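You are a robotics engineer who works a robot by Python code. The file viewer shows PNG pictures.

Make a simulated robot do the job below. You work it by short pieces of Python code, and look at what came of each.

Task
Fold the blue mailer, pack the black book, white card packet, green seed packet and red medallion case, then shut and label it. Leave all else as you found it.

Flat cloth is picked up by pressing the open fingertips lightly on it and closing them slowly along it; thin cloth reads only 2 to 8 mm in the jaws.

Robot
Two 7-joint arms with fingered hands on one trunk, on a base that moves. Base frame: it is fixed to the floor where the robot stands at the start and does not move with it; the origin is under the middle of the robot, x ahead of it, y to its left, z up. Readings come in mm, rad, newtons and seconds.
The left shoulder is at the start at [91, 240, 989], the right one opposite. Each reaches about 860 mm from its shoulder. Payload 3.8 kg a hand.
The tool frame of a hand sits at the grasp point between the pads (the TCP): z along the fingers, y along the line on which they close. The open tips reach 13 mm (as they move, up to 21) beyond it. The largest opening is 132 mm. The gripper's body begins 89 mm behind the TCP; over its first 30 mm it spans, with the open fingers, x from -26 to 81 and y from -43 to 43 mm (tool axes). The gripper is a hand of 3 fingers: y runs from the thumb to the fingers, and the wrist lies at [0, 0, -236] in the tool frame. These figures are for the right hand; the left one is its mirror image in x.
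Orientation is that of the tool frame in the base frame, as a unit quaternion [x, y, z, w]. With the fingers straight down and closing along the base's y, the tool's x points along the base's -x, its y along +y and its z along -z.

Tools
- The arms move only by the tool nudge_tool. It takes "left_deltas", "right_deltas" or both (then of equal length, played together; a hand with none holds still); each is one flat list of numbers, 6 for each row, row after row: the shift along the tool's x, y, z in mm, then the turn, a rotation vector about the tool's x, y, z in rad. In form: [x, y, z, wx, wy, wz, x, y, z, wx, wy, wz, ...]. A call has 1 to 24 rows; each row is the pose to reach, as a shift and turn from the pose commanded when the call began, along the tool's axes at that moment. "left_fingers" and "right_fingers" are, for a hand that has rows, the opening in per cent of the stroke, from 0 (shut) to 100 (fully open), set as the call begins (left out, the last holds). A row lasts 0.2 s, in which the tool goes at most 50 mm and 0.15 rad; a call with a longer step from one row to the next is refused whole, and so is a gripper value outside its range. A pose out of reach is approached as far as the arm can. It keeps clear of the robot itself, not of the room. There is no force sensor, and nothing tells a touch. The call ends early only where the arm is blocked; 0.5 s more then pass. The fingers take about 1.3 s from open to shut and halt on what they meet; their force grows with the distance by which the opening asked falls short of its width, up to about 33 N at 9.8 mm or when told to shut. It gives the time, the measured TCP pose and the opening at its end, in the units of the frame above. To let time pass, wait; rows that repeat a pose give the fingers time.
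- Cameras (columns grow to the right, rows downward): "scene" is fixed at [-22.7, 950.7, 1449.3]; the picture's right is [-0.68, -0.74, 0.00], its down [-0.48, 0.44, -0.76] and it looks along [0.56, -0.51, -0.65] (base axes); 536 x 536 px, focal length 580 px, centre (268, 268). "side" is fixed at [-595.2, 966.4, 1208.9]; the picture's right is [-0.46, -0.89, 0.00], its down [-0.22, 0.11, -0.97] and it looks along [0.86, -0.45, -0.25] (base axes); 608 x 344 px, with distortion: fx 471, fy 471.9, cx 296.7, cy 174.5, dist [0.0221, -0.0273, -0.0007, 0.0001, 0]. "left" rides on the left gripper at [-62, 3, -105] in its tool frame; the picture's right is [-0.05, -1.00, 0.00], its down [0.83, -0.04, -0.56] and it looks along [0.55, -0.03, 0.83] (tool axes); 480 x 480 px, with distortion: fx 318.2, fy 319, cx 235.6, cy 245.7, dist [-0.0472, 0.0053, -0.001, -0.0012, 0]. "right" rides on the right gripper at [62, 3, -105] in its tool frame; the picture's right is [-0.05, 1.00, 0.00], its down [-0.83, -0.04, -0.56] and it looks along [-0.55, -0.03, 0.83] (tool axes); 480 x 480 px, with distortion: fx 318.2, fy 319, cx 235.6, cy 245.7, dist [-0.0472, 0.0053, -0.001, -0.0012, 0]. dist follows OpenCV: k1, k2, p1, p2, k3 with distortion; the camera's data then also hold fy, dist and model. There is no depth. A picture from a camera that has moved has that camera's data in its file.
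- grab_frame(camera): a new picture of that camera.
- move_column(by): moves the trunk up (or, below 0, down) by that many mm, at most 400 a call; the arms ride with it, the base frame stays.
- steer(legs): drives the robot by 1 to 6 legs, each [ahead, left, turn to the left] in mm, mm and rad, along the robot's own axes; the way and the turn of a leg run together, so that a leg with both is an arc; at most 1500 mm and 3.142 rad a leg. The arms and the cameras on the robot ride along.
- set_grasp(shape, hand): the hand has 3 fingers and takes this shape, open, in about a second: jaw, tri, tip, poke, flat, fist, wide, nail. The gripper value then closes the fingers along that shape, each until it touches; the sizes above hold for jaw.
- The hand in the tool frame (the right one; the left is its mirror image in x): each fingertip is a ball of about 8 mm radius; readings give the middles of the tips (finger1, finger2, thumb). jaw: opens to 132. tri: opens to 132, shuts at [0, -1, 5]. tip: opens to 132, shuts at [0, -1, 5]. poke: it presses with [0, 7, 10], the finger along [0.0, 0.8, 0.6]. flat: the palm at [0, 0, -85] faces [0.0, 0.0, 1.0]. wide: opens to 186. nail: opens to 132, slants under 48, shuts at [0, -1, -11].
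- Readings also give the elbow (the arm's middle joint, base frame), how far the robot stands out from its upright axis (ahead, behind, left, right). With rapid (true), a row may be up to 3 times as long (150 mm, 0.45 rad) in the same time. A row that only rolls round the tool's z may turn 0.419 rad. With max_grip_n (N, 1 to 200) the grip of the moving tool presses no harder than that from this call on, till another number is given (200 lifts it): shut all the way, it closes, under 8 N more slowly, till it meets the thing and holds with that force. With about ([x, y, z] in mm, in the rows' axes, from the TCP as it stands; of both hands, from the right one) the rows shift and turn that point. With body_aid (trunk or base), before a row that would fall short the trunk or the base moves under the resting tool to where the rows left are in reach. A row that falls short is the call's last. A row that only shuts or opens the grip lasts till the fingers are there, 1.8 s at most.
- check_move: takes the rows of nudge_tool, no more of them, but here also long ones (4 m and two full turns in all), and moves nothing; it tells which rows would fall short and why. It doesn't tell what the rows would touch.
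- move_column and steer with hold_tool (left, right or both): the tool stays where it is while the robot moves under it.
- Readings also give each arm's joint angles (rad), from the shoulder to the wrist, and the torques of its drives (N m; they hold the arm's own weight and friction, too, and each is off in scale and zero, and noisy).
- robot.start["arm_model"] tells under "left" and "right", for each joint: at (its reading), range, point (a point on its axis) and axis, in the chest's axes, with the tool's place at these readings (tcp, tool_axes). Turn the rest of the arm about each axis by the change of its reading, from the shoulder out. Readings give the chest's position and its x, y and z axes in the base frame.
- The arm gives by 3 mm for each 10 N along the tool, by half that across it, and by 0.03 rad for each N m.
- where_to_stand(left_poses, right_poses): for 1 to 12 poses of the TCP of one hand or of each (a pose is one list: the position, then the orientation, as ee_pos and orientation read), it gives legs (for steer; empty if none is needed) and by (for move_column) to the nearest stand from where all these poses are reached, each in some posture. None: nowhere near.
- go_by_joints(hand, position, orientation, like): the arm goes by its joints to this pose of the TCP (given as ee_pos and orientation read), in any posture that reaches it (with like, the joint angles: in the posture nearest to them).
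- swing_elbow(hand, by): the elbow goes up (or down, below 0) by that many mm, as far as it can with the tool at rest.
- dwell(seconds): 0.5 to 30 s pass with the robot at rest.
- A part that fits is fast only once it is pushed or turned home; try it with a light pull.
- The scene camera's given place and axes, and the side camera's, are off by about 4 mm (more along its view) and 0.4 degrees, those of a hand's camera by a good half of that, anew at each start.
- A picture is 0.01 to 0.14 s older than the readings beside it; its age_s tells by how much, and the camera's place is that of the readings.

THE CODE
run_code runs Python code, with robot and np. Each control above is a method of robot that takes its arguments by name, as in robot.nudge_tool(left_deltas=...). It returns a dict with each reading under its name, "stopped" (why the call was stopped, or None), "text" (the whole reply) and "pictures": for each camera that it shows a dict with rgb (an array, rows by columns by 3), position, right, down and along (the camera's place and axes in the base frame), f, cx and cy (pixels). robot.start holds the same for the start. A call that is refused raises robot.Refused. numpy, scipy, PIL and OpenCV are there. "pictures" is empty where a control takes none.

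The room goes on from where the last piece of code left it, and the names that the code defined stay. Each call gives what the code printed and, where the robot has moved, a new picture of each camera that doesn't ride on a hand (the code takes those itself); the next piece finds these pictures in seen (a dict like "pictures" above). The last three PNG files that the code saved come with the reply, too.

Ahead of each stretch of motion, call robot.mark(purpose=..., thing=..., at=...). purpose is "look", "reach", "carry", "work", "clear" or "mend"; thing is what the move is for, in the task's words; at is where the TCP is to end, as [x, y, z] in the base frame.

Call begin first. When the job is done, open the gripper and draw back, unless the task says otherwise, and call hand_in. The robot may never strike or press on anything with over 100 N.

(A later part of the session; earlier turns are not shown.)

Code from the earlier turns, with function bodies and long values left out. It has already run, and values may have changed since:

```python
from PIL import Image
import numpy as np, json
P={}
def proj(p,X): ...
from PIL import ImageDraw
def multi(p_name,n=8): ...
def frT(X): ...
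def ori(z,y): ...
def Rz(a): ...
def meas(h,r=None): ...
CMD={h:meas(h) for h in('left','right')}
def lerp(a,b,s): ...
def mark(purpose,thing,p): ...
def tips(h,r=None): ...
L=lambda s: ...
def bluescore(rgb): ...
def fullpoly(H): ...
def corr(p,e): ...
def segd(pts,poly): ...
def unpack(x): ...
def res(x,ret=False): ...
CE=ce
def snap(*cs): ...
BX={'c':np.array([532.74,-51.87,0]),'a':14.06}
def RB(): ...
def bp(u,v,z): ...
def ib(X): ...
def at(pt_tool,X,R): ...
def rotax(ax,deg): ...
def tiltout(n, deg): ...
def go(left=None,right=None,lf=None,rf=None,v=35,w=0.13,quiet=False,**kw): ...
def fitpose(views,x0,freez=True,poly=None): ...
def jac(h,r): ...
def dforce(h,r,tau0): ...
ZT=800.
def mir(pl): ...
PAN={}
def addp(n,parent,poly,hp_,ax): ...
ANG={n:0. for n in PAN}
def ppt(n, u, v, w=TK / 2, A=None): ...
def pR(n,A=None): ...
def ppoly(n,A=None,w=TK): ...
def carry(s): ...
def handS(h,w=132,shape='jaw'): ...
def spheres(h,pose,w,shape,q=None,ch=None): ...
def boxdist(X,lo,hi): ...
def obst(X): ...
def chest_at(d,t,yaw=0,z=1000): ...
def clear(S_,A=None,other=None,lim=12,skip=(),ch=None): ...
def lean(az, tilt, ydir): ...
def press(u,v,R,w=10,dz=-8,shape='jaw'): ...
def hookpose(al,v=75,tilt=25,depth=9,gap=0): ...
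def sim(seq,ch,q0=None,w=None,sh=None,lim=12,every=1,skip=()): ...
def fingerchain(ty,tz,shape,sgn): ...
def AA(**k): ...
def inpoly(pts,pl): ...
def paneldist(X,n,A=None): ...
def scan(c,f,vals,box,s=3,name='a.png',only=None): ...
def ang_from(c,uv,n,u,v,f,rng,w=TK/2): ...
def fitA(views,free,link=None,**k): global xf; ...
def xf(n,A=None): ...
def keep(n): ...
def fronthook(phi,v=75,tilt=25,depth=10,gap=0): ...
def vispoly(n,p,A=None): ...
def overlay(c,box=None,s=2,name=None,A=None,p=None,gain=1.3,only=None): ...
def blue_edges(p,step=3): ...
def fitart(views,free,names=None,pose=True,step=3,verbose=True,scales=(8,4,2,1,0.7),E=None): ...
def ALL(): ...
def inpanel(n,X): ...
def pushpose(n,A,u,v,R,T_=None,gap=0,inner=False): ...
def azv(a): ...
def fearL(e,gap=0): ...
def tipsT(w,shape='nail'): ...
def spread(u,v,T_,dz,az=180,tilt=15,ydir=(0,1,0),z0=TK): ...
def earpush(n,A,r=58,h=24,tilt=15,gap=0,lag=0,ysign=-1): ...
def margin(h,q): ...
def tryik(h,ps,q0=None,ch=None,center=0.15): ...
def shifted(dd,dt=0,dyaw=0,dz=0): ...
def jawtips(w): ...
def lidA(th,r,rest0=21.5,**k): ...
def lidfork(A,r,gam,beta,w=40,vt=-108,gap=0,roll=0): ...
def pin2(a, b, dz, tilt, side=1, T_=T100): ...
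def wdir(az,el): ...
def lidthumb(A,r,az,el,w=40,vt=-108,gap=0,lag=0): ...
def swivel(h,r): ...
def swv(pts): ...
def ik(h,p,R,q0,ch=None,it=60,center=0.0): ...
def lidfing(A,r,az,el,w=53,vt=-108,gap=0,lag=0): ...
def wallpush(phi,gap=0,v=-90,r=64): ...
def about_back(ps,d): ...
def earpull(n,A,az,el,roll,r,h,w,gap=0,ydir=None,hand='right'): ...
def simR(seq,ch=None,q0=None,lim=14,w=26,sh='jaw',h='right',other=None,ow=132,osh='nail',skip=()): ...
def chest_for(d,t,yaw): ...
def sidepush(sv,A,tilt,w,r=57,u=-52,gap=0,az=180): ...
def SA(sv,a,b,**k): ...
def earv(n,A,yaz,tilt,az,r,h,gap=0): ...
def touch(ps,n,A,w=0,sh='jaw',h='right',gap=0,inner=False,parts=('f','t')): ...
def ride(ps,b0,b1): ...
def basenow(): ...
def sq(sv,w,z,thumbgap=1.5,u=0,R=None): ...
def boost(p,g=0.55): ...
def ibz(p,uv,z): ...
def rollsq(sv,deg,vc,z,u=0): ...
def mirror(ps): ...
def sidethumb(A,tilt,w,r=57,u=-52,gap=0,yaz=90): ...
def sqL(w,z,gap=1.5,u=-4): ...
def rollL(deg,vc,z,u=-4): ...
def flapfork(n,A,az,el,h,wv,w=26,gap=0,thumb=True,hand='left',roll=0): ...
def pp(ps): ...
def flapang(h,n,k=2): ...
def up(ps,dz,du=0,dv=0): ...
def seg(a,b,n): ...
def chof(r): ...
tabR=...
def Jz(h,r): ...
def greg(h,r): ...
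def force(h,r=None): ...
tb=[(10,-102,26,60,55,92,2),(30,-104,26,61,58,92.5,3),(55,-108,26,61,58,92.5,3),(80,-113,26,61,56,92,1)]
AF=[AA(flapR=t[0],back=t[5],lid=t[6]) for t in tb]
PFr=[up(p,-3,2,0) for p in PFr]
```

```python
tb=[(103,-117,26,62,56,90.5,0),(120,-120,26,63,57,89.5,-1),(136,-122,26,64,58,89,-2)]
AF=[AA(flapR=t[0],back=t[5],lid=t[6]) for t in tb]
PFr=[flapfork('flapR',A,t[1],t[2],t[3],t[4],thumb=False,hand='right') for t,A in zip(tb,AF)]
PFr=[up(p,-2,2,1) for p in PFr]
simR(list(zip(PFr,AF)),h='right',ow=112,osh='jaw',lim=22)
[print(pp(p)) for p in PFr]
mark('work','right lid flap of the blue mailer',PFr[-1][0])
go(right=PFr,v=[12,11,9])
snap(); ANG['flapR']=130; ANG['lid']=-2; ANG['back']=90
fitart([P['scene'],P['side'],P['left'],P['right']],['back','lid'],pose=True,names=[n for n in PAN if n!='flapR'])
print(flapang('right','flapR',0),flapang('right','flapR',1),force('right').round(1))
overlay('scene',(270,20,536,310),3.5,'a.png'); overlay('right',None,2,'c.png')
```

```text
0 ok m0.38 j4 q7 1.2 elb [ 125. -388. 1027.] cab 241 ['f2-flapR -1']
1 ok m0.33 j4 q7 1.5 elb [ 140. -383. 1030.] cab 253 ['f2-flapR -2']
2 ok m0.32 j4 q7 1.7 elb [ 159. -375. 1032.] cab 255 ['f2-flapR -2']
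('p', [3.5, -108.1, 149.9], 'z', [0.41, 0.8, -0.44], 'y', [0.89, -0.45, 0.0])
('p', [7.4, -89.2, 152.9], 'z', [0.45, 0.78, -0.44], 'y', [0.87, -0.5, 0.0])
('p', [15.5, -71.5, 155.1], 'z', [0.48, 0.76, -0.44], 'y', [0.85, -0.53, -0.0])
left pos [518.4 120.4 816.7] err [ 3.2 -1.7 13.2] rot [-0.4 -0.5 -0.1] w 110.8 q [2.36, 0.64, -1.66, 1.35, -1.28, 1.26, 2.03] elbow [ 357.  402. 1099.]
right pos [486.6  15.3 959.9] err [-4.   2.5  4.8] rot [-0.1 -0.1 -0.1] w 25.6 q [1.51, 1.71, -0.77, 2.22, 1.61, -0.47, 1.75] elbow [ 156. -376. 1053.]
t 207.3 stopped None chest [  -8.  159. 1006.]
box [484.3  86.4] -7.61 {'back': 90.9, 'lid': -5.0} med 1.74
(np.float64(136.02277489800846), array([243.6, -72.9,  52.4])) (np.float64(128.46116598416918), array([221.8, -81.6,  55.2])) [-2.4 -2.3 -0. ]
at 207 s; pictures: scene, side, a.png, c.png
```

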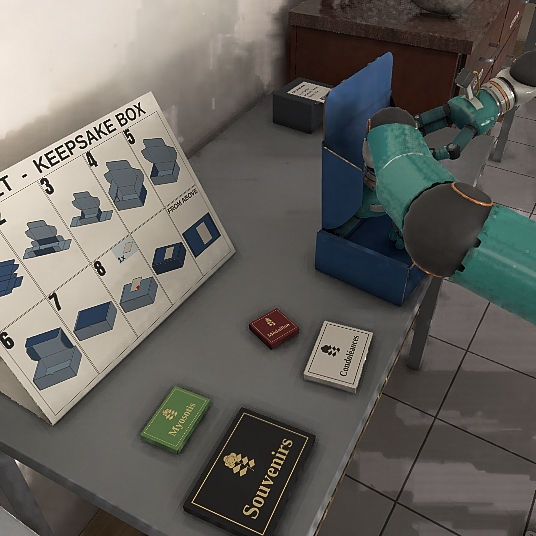

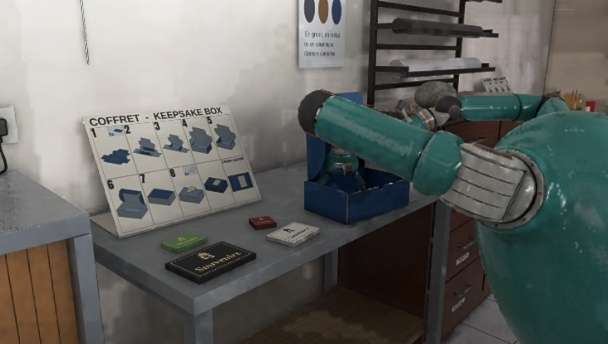

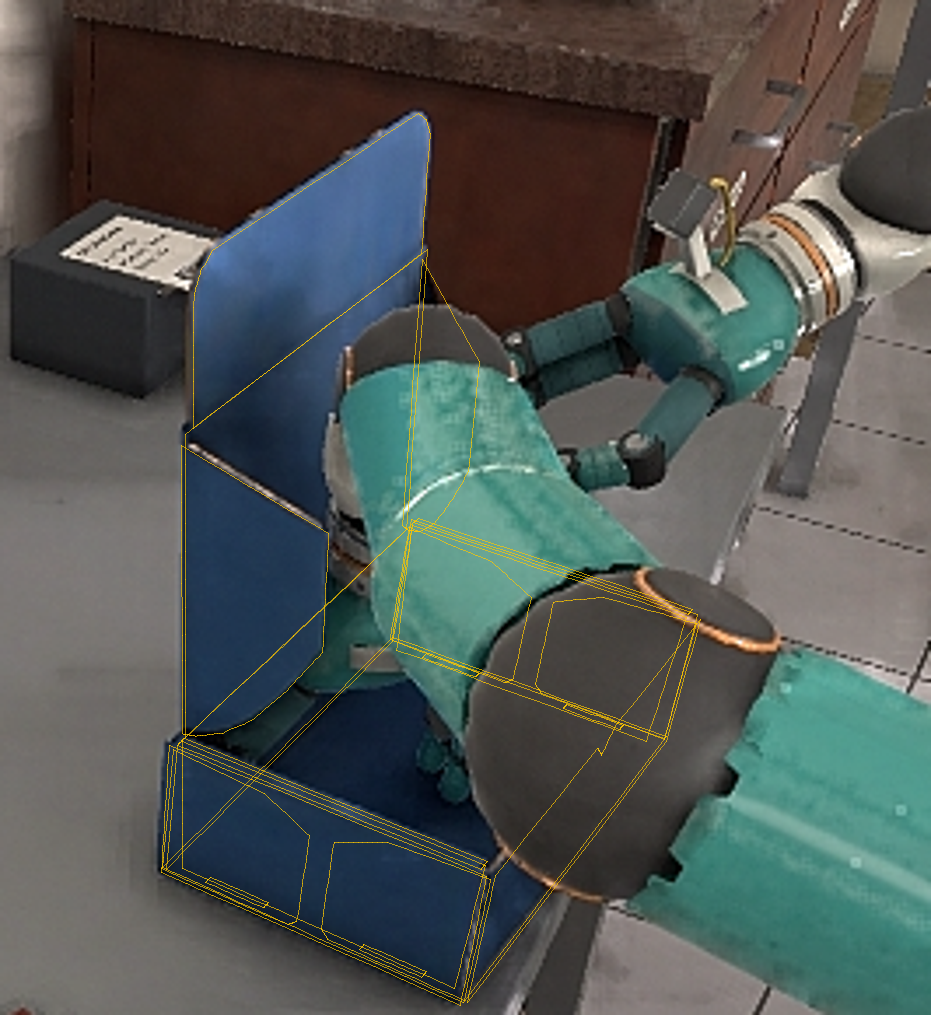

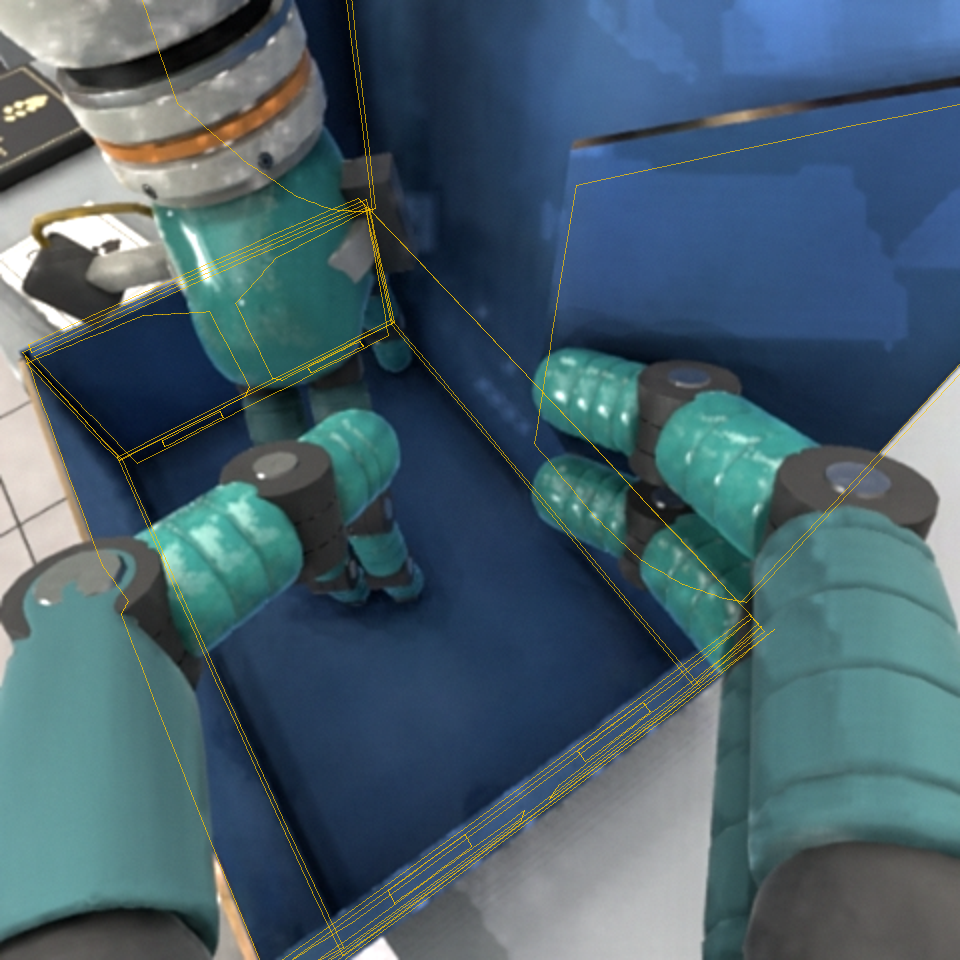

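```python
tb=[(115,-119,26,63,56,90,-3),(95,-117,26,63,56,90,-1),(74,-116,26,63,56,90,0)]
AF=[AA(flapR=t[0],back=t[5],lid=t[6]) for t in tb]
PFr=[flapfork('flapR',A,t[1],t[2],t[3],t[4],thumb=False,hand='right') for t,A in zip(tb,AF)]
PFr=[up(p,-2,2,0) for p in PFr]
mark('clear','right lid flap of the blue mailer',PFr[-1][0])
go(right=PFr,v=14)
snap(); ANG['flapR']=94; ANG['lid']=-1; ANG['back']=90
fitart([P['scene'],P['side'],P['left'],P['right']],['back','lid'],pose=True,names=[n for n in PAN if n!='flapR'])
print(flapang('right','flapR',0),flapang('right','flapR',1),force('right').round(1))
overlay('scene',(270,20,536,310),3.5,'a.png'); overlay('right',None,2,'c.png')
```

```text
left pos [518.4 120.3 816.6] err [ 3.1 -1.8 13.1] rot [-0.4 -0.5  0.1] w 110.5 q [2.37, 0.64, -1.66, 1.35, -1.28, 1.26, 2.03] elbow [ 354.  403. 1096.]
right pos [477.7 -46.4 954.8] err [-3.   2.5  3.4] rot [-0.1 -0.2 -0.2] w 25.4 q [1.27, 1.89, -0.66, 2.09, 2.52, -0.46, 0.77] elbow [ 108. -384. 1083.]
t 208.9 stopped None chest [  -8.  159. 1006.]
box [486.   85.6] -7.69 {'back': 91.2, 'lid': -3.1} med 1.02
(np.float64(78.43008633423301), array([ 240.4, -132.3,   50.6])) (np.float64(70.12890675182693), array([ 218.7, -141.4,   53.3])) [-0.1 -0.8 -1. ]
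at 209 s; pictures: scene, side, a.png, c.png
```

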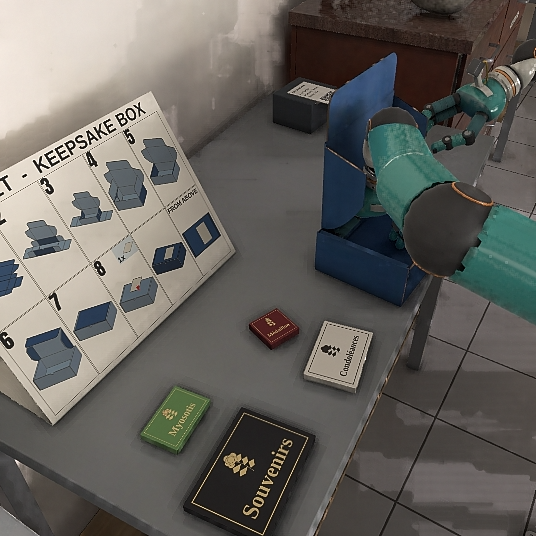

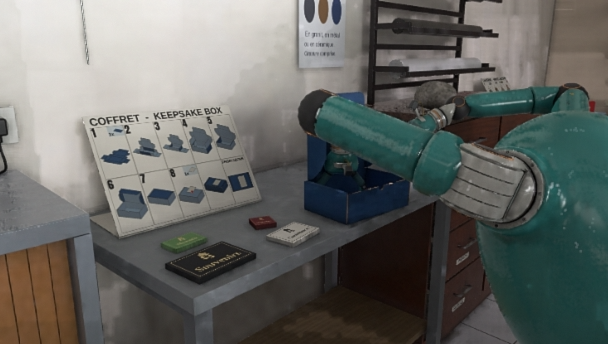

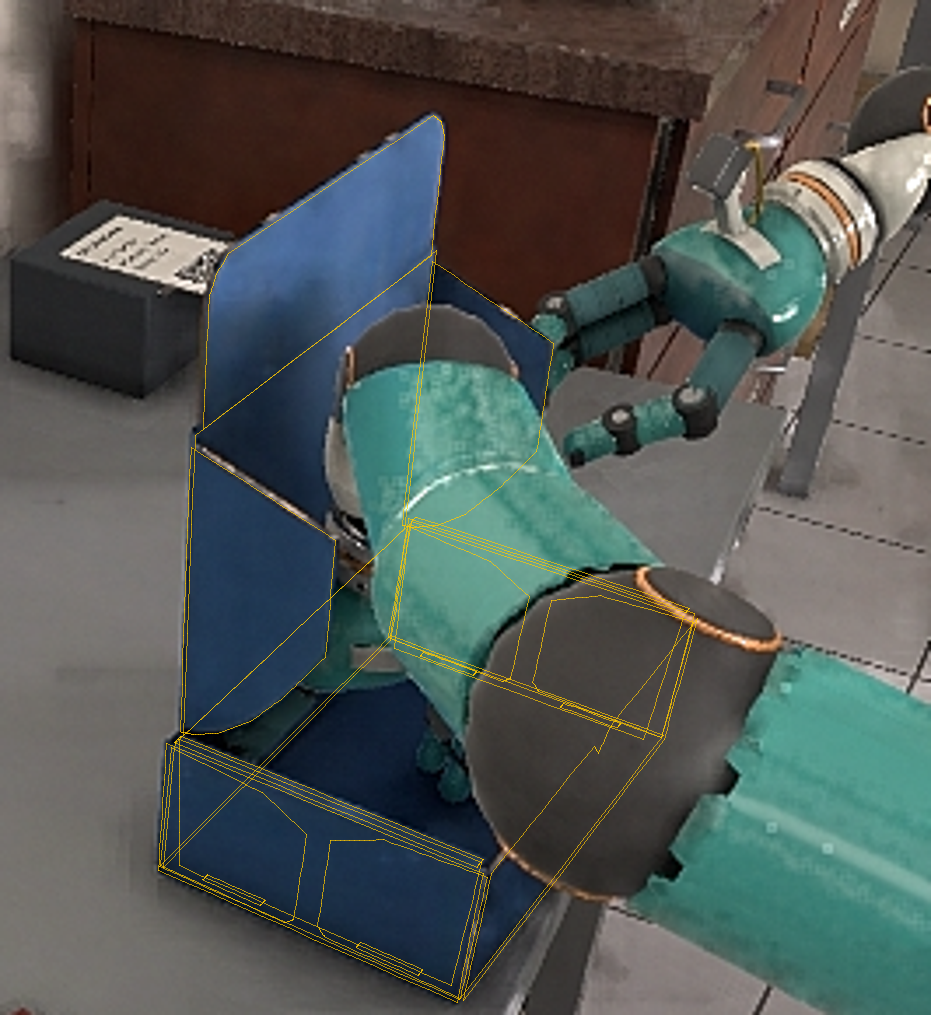

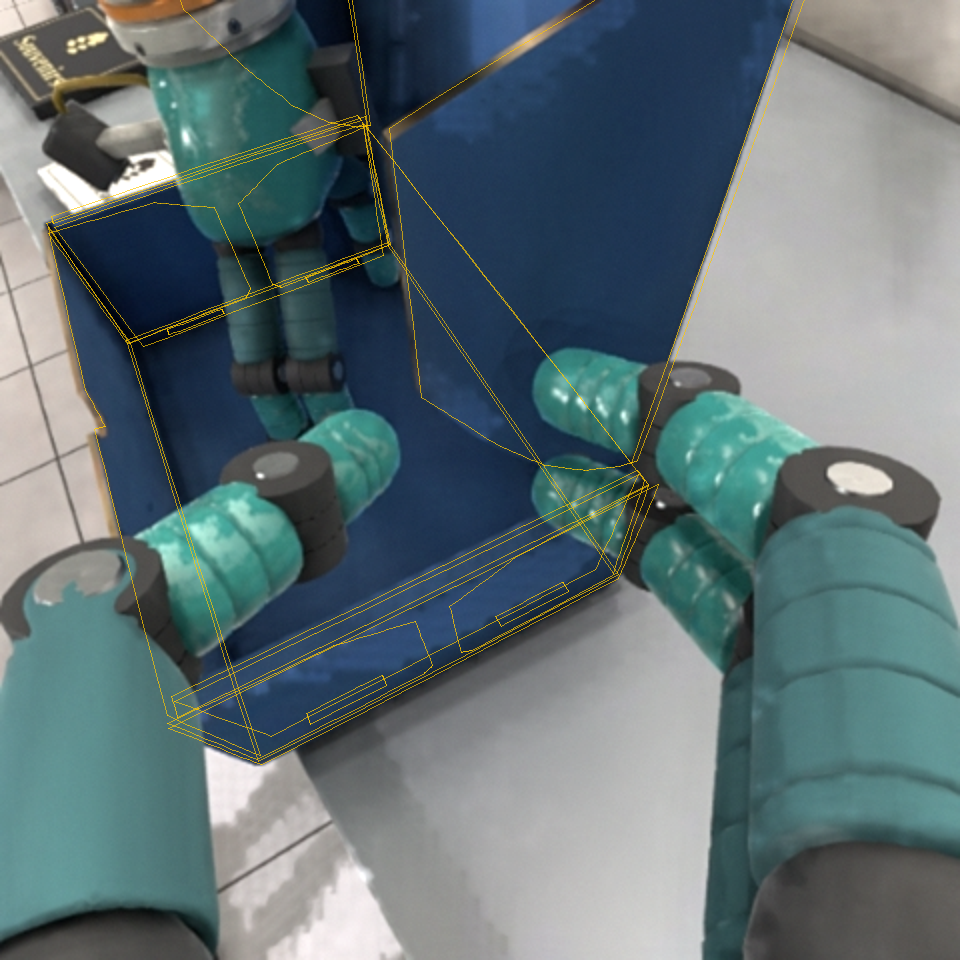

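```python
PS=corr(multi('scene',6),CE['scene']); PD=corr(multi('side',6),CE['side'])
def cr(p,box,s,name,g=1.3):
    im=Image.fromarray(np.clip(p['rgb']*float(g),0,255).astype(np.uint8)).crop(box); im=im.resize((int(im.width*s),int(im.height*s)),Image.BICUBIC); im.save(name); return im
cr(PS,(130,376,330,536),6,'a.png'); cr(PS,(236,296,386,406),8,'b.png'); cr(PD,(150,205,330,295),7,'c.png')
```

```text
at 209 s; pictures: a.png, b.png, c.png
```

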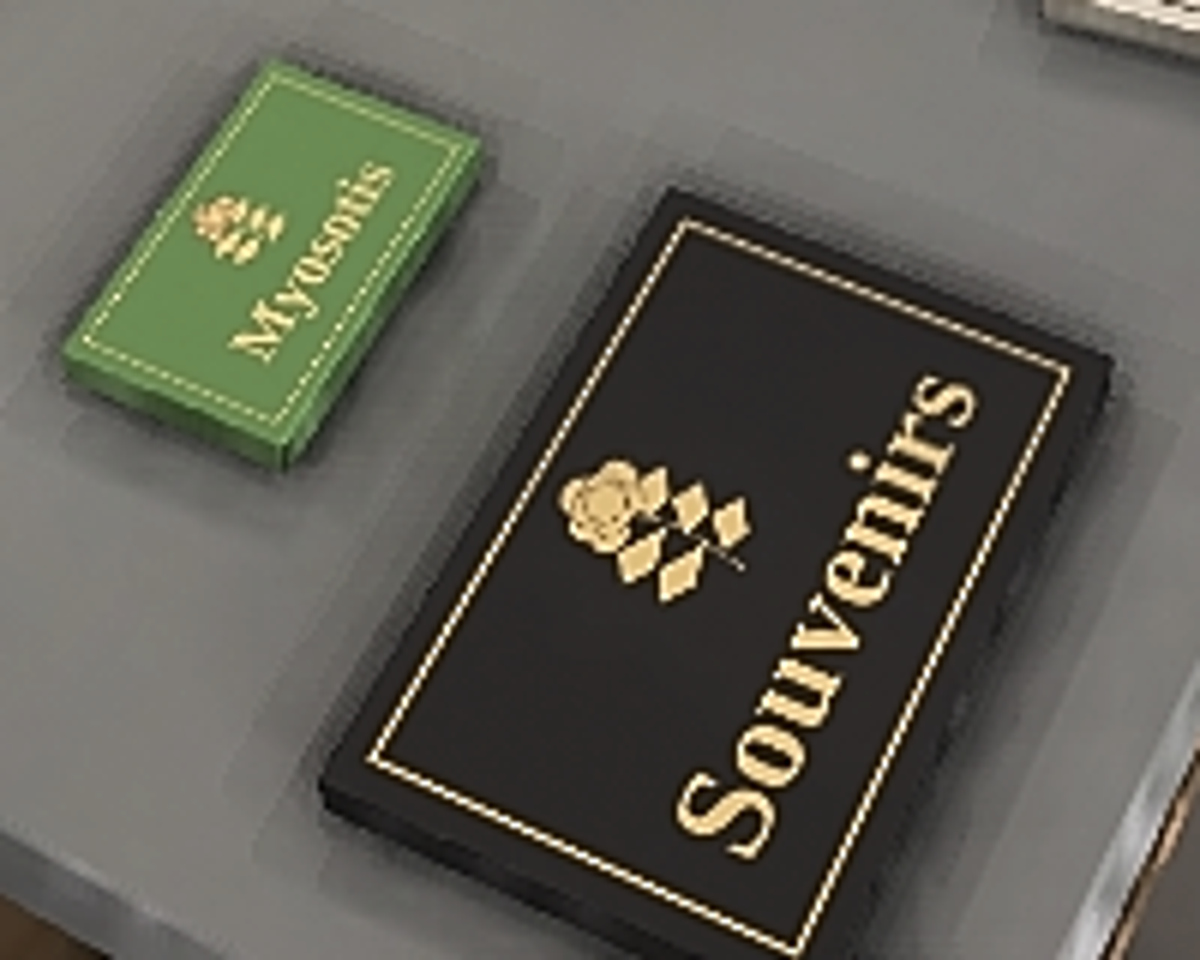

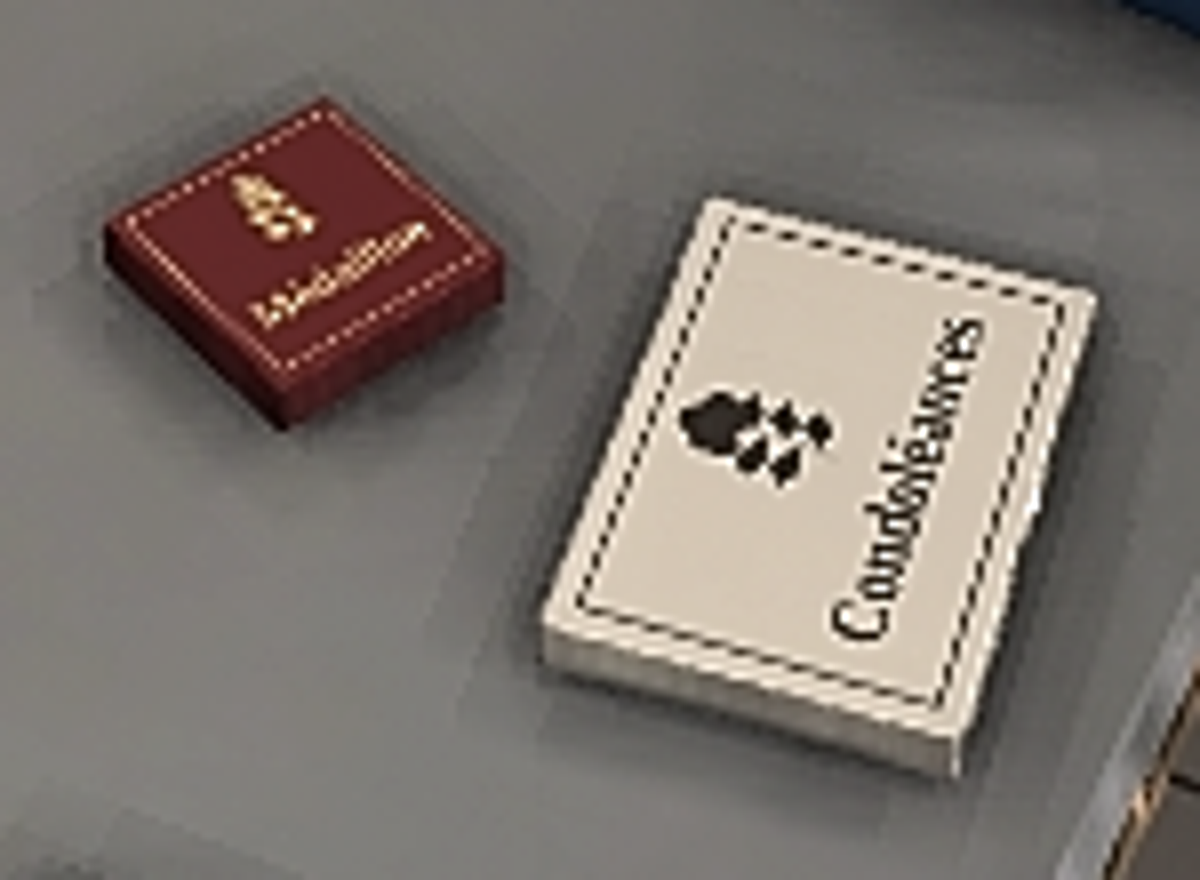

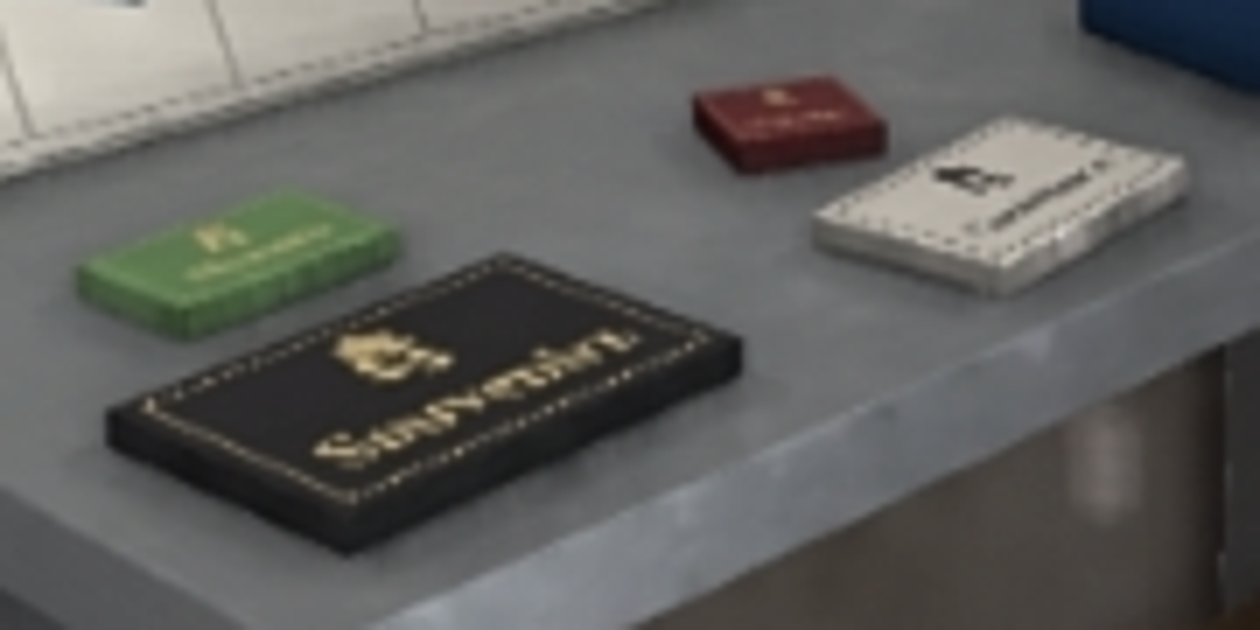

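```python
from scipy.optimize import least_squares
# corners: (sx,sy,top): sx=+1 far side, sy=+1 left side
def cub(x,k): 
    k=np.array(k,float); return (k*[x[3]/2,x[4]/2,x[5]])@Rz(x[2]).T+[x[0],x[1],x[6] if len(x)>6 else ZT]
def cpx(pts,box,s): return (np.array(pts,float))/s+box[:2]-.5
bA=np.array([130,376]);bB=np.array([236,296]);bC=np.array([150,205])
OBS={'book':([496,578,0,105,155,13],[(PS,bA,6,{(1,-1,1):(673,186),(-1,-1,1):(1114,357),(1,1,1):(318,780),(1,1,0):(320,808)}),(PD,bC,7,{(1,-1,1):(504,252),(-1,-1,1):(742,334),(-1,-1,0):(742,373),(1,1,1):(107,408),(1,1,0):(107,447),(-1,1,0):(347,554),(-1,1,1):(347,513)})]),
'green':([617,559,0,62,90,13],[(PS,bA,6,{(1,-1,1):(271,58),(-1,-1,1):(484,140),(1,1,1):(63,350),(1,1,0):(66,377),(-1,1,1):(283,445),(-1,1,0):(285,472)}),(PD,bC,7,{(1,-1,1):(286,187),(-1,-1,1):(402,229),(-1,-1,0):(402,260),(1,1,1):(77,264),(1,1,0):(77,297),(-1,1,0):(183,340)})]),
'white':([470,362,0,72,105,13],[(PS,bB,8,{(1,-1,1):(706,197),(-1,-1,1):(1098,290),(1,1,1):(541,617),(1,1,0):(541,660),(-1,1,1):(964,733),(-1,1,0):(958,778)}),(PD,bC,7,{(1,-1,1):(1005,115),(-1,-1,1):(1187,158),(-1,-1,0):(1187,194),(1,1,1):(813,212),(1,1,0):(813,246),(-1,1,1):(997,265),(-1,1,0):(997,298)})]),
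'red':([579,355,-20,53,53,16],[(PS,bB,8,{(1,-1,1):(324,94),(-1,-1,1):(505,252),(-1,-1,0):(504,297),(1,1,1):(103,224),(1,1,0):(105,262),(-1,1,1):(281,388),(-1,1,0):(282,433)}),(PD,bC,7,{(1,-1,1):(832,74),(-1,-1,1):(888,120),(-1,-1,0):(888,153),(1,1,1):(693,92),(1,1,0):(693,126),(-1,1,0):(744,175)})])}
IT={}
for n,(x0,vs) in OBS.items():
    def f(x):
        o=[]
        for j,(p,b,s,d) in enumerate(vs):
            e=proj(p,frT(cub(x[:6],list(d))))-cpx(list(d.values()),b,s)
            if j==1: e=e+x[6:8]
            o.append(e.ravel())
        return np.r_[np.concatenate(o),x[6:8]*.3]
    s_=least_squares(f,np.r_[x0,0,0]); IT[n]=s_.x[:6]; print(n,s_.x.round(1),np.abs(s_.fun).max().round(2))
```

```text
book [ 4.914e+02  5.801e+02  3.100e+00  1.038e+02  1.486e+02  1.160e+01
 -2.000e-01 -2.000e-01] 0.57
green [ 6.157e+02  5.602e+02  3.100e+00  5.450e+01  8.400e+01  1.030e+01
 -4.000e-01  1.000e-01] 0.76
white [469.9 361.    8.   74.6 108.6  11.8  -0.7   0. ] 0.54
red [ 5.774e+02  3.586e+02 -2.350e+01  5.390e+01  5.380e+01  1.200e+01
  0.000e+00 -3.000e-01] 0.4
at 209 s; pictures: none, as the robot has not moved
```

```python
def down(p,yaz): return (np.array(p,float),ori([0,0,-1],azv(yaz)))
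ZG=ZT+8.3+4.7   # TCP height with the tips on the table
b0=dict(BX); Lrel=(ib(CMD['left'][0]),RB().T@CMD['left'][1])
BX['c']=np.array([508.,88,0]); BX['a']=1.5; Ld=(bp(*Lrel[0]),RB()@Lrel[1])
BX['c']=np.array([505.,88,0]); BX['a']=0.; A0=AA(back=90,lid=-2)
Rw=(np.array([462.,-125,985]),lerp(CMD['right'],(0,ori([.42,0,-.9],[1,0,0])) if False else (np.zeros(3),ori([.42,0,-.9],[1,0,0])),.25)[1])
it=IT['book']; G=down([it[0],it[1],ZG],180+it[2])
def Rm(a,b,s): return lerp(a,b,s)[1]
l1=up(Ld,40,-6,-6); l2=(bp(-18,15,112),Rm(Ld,G,.15)); l3=(bp(-80,55,125),Rm(Ld,G,.35)); l4=(bp(-92,170,125),Rm(Ld,G,.6)); l5=(np.array([455.,470,905]),Rm(Ld,G,.95)); Gh=up(G,50)
path=[l1,l2,l3,l4,l5,Gh]
fine=[];pv=Ld
for p in path: fine+=[lerp(pv,p,.5),p]; pv=p
q=simR([(p,A0,112) for p in fine]+[(G,A0,122)],h='left',other=Rw,ow=26,osh='jaw',lim=20)
print('carry')
Pb=down(bp(2,0,0)+[0,0,ZG-ZT+2.6],180)
path=[up(G,45),down([440,400,912],182),down(bp(-88,150,114),181),down(bp(-80,35,112),180),down(bp(-40,5,108),180),down(bp(0,0,98),180),Pb]
fine=[];pv=G
for p in path: fine+=[lerp(pv,p,.5),p]; pv=p
q=simR([(p,A0,103) for p in fine]+[(Pb,A0,110)],q0=q,h='left',other=Rw,ow=26,osh='jaw',lim=25)
simR([(Rw,A0,26)],h='right',other=Pb,ow=110,osh='jaw',lim=45)
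BX.update(b0)
```

```text
0 ok m0.62 j1 q7 2.2 elb [ 354.  400. 1091.] cab 502 ['t2-base 7', 't1-back 12', 't0-lid 16', 't0-bearL 12', 't0-flapL 11', 't0-sideL 15', 't0-spineL 10', 't0-innerL 8', 't2-slotbL 18', 't2-table 9']
1 ok m0.59 j1 q7 2.2 elb [ 352.  398. 1101.] cab 499 ['t1-back 15', 't1-lid 17', 't1-bearL 16', 't0-flapL 7', 't1-sideL 18', 't1-spineL 13', 't1-innerL 12']
2 ok m0.54 j1 q7 2.1 elb [ 346.  395. 1120.] cab 491 ['t0-flapL 18']
3 ok m0.48 j1 q7 2.1 elb [ 339.  389. 1139.] cab 485 []
4 ok m0.46 j1 q7 2.1 elb [ 333.  418. 1149.] cab 512 []
5 ok m0.44 j1 q7 2.0 elb [ 326.  444. 1159.] cab 542 []
6 ok m0.42 j1 q7 1.9 elb [ 309.  495. 1164.] cab 606 []
7 ok m0.39 j1 q7 1.7 elb [ 284.  541. 1167.] cab 670 []
8 ok m0.33 j1 q7 1.2 elb [ 240.  600. 1163.] cab 773 []
9 ok m0.26 j1 q7 0.8 elb [ 204.  634. 1155.] cab 875 []
10 ok m0.34 j1 q7 0.6 elb [ 199.  645. 1139.] cab 899 []
11 ok m0.48 j1 q7 0.4 elb [ 202.  651. 1121.] cab 899 []
12 ok m0.62 j6 q7 0.4 elb [ 206.  658. 1095.] cab 899 ['f2-table -0']
carry
0 ok m0.58 j6 q7 0.4 elb [ 204.  655. 1107.] cab 899 ['f2-table 22']
1 ok m0.50 j1 q7 0.4 elb [ 202.  652. 1119.] cab 899 []
2 ok m0.35 j1 q7 0.7 elb [ 207.  638. 1142.] cab 893 []
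3 ok m0.31 j1 q7 0.9 elb [ 229.  611. 1161.] cab 805 []
4 ok m0.39 j1 q7 1.1 elb [ 267.  571. 1162.] cab 725 []
5 ok m0.43 j1 q7 1.3 elb [ 303.  514. 1160.] cab 645 []
6 ok m0.45 j1 q7 1.3 elb [ 323.  463. 1155.] cab 588 []
7 ok m0.46 j1 q7 1.4 elb [ 335.  408. 1148.] cab 530 []
8 ok m0.46 j6 q7 1.3 elb [ 338.  387. 1142.] cab 513 []
9 ok m0.44 j6 q7 1.2 elb [ 339.  364. 1135.] cab 497 ['f2-front 23']
10 ok m0.44 j6 q7 1.2 elb [ 341.  352. 1128.] cab 494 ['f2-front 12']
11 ok m0.42 j6 q7 1.1 elb [ 342.  338. 1119.] cab 491 ['f2-front 17', 't2-back 16', 't0-lid 6']
12 ok m0.49 j6 q7 1.1 elb [ 348.  342. 1100.] cab 491 ['f1-front 8', 't1-back 5', 't0-lid 4', 'cam-flapL 24']
13 ok m0.56 j6 q7 1.1 elb [ 353.  343. 1079.] cab 488 ['f2-base 0', 'f0-front 6', 't0-back 2', 't0-lid 5', 'f2-table 3']
14 ok m0.56 j6 q7 1.1 elb [ 353.  343. 1079.] cab 488 ['f2-base 0', 'f1-front 5', 't1-back 1', 't0-lid 5', 'f2-table 3']
0 ok m0.21 j1 q7 0.8 elb [  81. -386. 1088.] cab 209 []
at 209 s; pictures: none, as the robot has not moved
```

```python
Rw=(np.array([478.,-118,962]),CMD['right'][1])
simR([(Rw,AA(),26)],h='right',ow=110,osh='jaw',lim=45)
mark('carry','blue mailer',Ld[0])
R0=CMD['right']; L0=CMD['left']
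go(left=[lerp(L0,Ld,.15),Ld],right=[lerp(R0,Rw,.45),Rw],v=[16,10],w=0.05)
BX['c']=np.array([503.,88,0]); BX['a']=-1.
snap()
fitart([P['scene'],P['side'],P['left'],P['right']],['back','lid'],pose=True)
print(ib(tips('left')).round(1))
overlay('scene',(270,20,536,310),3.5,'a.png'); overlay('left',None,2,'b.png'); overlay('right',None,2,'c.png')
```

```text
0 ok m0.04 j1 q7 0.6 elb [  77. -389. 1072.] cab 160 []
left pos [532.3 124.8 817.3] err [ 1.3 -3.9 13.8] rot [-0.2 -0.7 -0.4] w 111.2 q [2.37, 0.63, -1.68, 1.3, -1.28, 1.26, 2.14] elbow [ 355.  400. 1099.]
right pos [ 474.3 -114.9  965.9] err [-3.7  3.1  3.9] rot [ 0.  -0.2 -0.1] w 25.4 q [1.56, 2.03, -1.05, 1.98, 2.88, -0.62, 0.38] elbow [  72. -379. 1107.]
t 210.6 stopped None chest [  -8.  159. 1006.]
box [491.   86.2] -6.05 {'back': 90.7, 'lid': -2.2} med 0.56
[[ -0.3  -8.9  10.2]
 [ 20.1 -21.4  15. ]
 [ 65.8  99.8  13.2]]
at 211 s; pictures: scene, side, a.png, b.png, c.png
```

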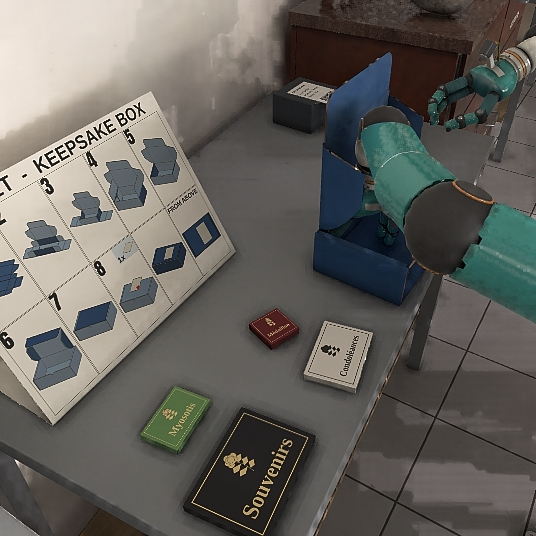

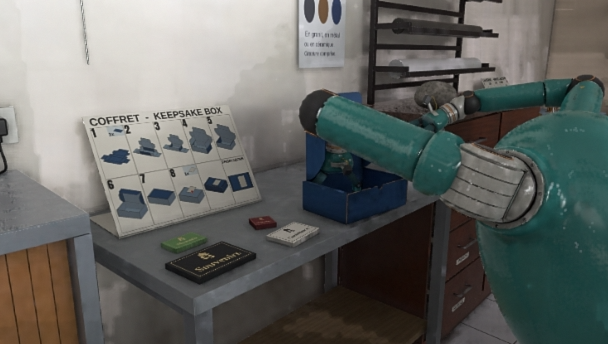

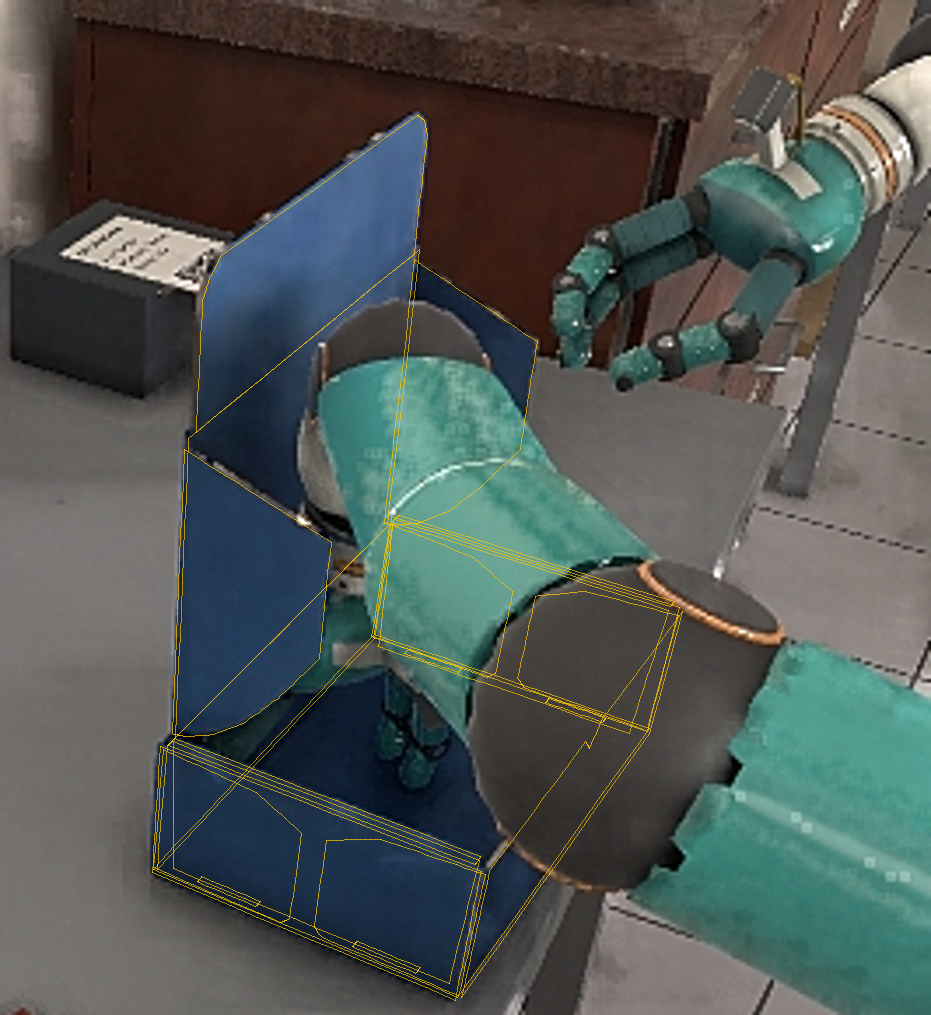

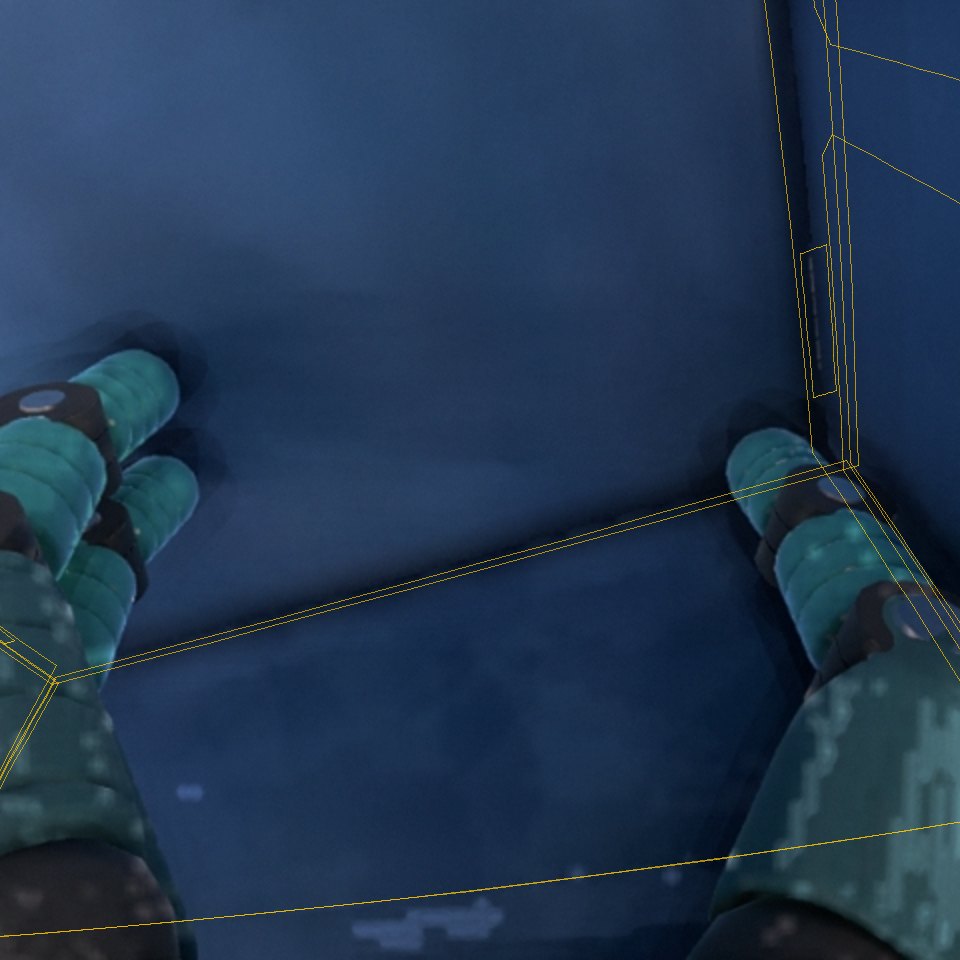

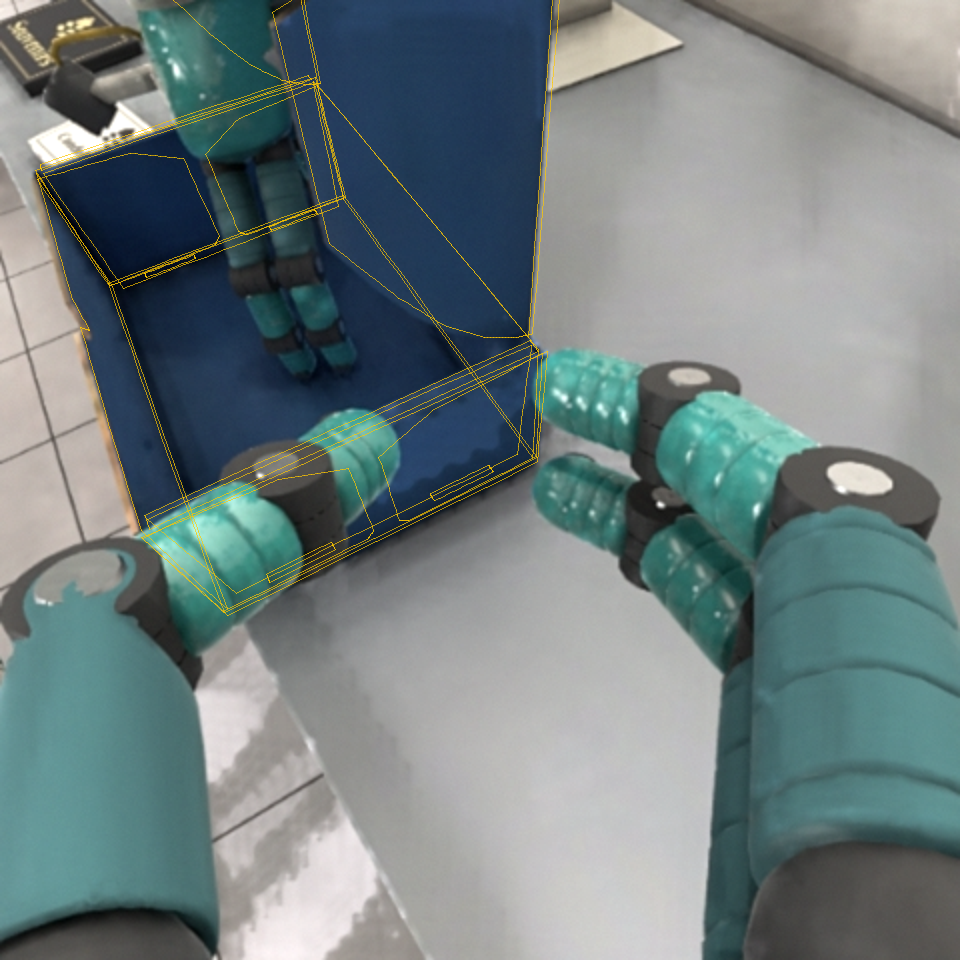

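```python
A0=AA(); Ld=CMD['left']; Lm=meas('left')
l0=up(Lm,12,-7,-6); l1=(bp(8,18,62),Rm(Ld,G,.08)); l2=(bp(-16,12,112),Rm(Ld,G,.2)); l3=(bp(-82,55,122),Rm(Ld,G,.4)); l4=(bp(-92,170,120),Rm(Ld,G,.6)); l5=(np.array([468.,490,893]),Rm(Ld,G,.95)); Gh=up(G,45)
path=[l0,l1,l2,l3,l4,l5,Gh]
fine=[];pv=Lm
for p in path: fine+=[lerp(pv,p,.5),p]; pv=p
q=simR([(p,A0,112) for p in fine]+[(G,A0,122)],h='left',ow=26,osh='jaw',lim=20)
```

```text
0 ok m0.62 j1 q7 2.2 elb [ 354.  398. 1091.] cab 499 ['t2-base 7', 't1-back 7', 't0-lid 11', 't0-bearL 7', 't0-flapL 6', 't0-sideL 10', 't0-spineL 6', 't1-innerL 4', 't2-slotbL 15', 't2-table 9']
1 ok m0.61 j1 q7 2.2 elb [ 353.  398. 1094.] cab 496 ['t2-base 13', 't1-back 11', 't1-lid 14', 't1-bearL 10', 't0-flapL 6', 't0-sideL 13', 't0-spineL 8', 't1-innerL 7', 't2-table 15']
2 ok m0.58 j1 q7 2.2 elb [ 351.  394. 1104.] cab 489 ['t1-back 19', 't0-flapL 12', 't1-spineL 19', 't1-innerL 18']
3 ok m0.56 j1 q7 2.2 elb [ 348.  389. 1113.] cab 482 []
4 ok m0.51 j1 q7 2.1 elb [ 344.  390. 1127.] cab 483 []
5 ok m0.47 j1 q7 2.1 elb [ 338.  390. 1140.] cab 485 []
6 ok m0.46 j1 q7 2.1 elb [ 333.  422. 1150.] cab 518 []
7 ok m0.44 j1 q7 2.0 elb [ 324.  451. 1159.] cab 553 []
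8 ok m0.43 j1 q7 1.9 elb [ 307.  501. 1163.] cab 614 []
9 ok m0.40 j1 q7 1.7 elb [ 283.  545. 1165.] cab 676 []
10 ok m0.35 j1 q7 1.2 elb [ 238.  604. 1158.] cab 786 []
11 ok m0.33 j1 q7 0.7 elb [ 207.  637. 1146.] cab 894 []
12 ok m0.39 j1 q7 0.5 elb [ 202.  646. 1133.] cab 899 []
13 ok m0.50 j1 q7 0.4 elb [ 202.  652. 1119.] cab 899 []
14 ok m0.62 j6 q7 0.4 elb [ 206.  658. 1095.] cab 899 ['f2-table -0']
at 211 s; pictures: none, as the robot has not moved
```

```python
mark('reach','black book',G[0])
go(left=[l0,l1,l2,l3],v=[14,28,40,48],w=0.15,quiet=True)
go(left=[l4,l5,Gh],lf=95,v=[48,48,35],w=0.15)
snap()
def ovl(c,items,s=2,name='c.png',box=None,p=None,gain=1.2,withbox=False):
    p=p or P[c]; box=box or (0,0,p['rgb'].shape[1],p['rgb'].shape[0])
    im=overlay(c,box,s,None,p=p,gain=gain) if withbox else Image.fromarray(np.clip(p['rgb']*float(gain),0,255).astype(np.uint8)).crop(box).resize((int((box[2]-box[0])*s),int((box[3]-box[1])*s)),Image.BICUBIC)
    d=ImageDraw.Draw(im,'RGBA')
    for x in items:
        for z in(1,0):
            X=cub(x,[(1,1,z),(1,-1,z),(-1,-1,z),(-1,1,z)]); X=np.concatenate([np.linspace(X[i],X[(i+1)%4],12) for i in range(4)]); uv=(proj(p,frT(X))+.5-box[:2])*s
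            for a,b in zip(uv[:-1],uv[1:]):
                if min(a.min(),b.min())>-3000: d.line([tuple(a),tuple(b)],fill=(255,0,255,220 if z else 110))
    im.save(name)
ovl('left',IT.values())
fitart([P['scene'],P['side'],P['right']],['back','lid'],pose=True,scales=(4,2,1,.7))
overlay('scene',(270,20,536,310),3.5,'a.png'); overlay('right',None,2,'b.png')
```

```text
left pos [490.8 579.6 862.8] err [-0.6 -0.5  4.8] rot [-0.2 -0.5  0.2] w 125.7 q [2.17, 1.61, -1.55, 1.52, -1.32, 1.55, 0.44] elbow [ 200.  664. 1096.]
right pos [ 474.2 -114.8  964.2] err [-3.8  3.2  2.2] rot [-0.1 -0.1 -0.1] w 25.4 q [1.57, 2.02, -1.07, 1.98, 2.88, -0.62, 0.37] elbow [  77. -382. 1109.]
t 216.2 stopped None chest [  -6.  158. 1010.]
box [491.3  87.1] -5.82 {'back': 91.0, 'lid': -2.5} med 0.38
at 216 s; pictures: scene, side, c.png, a.png, b.png
```

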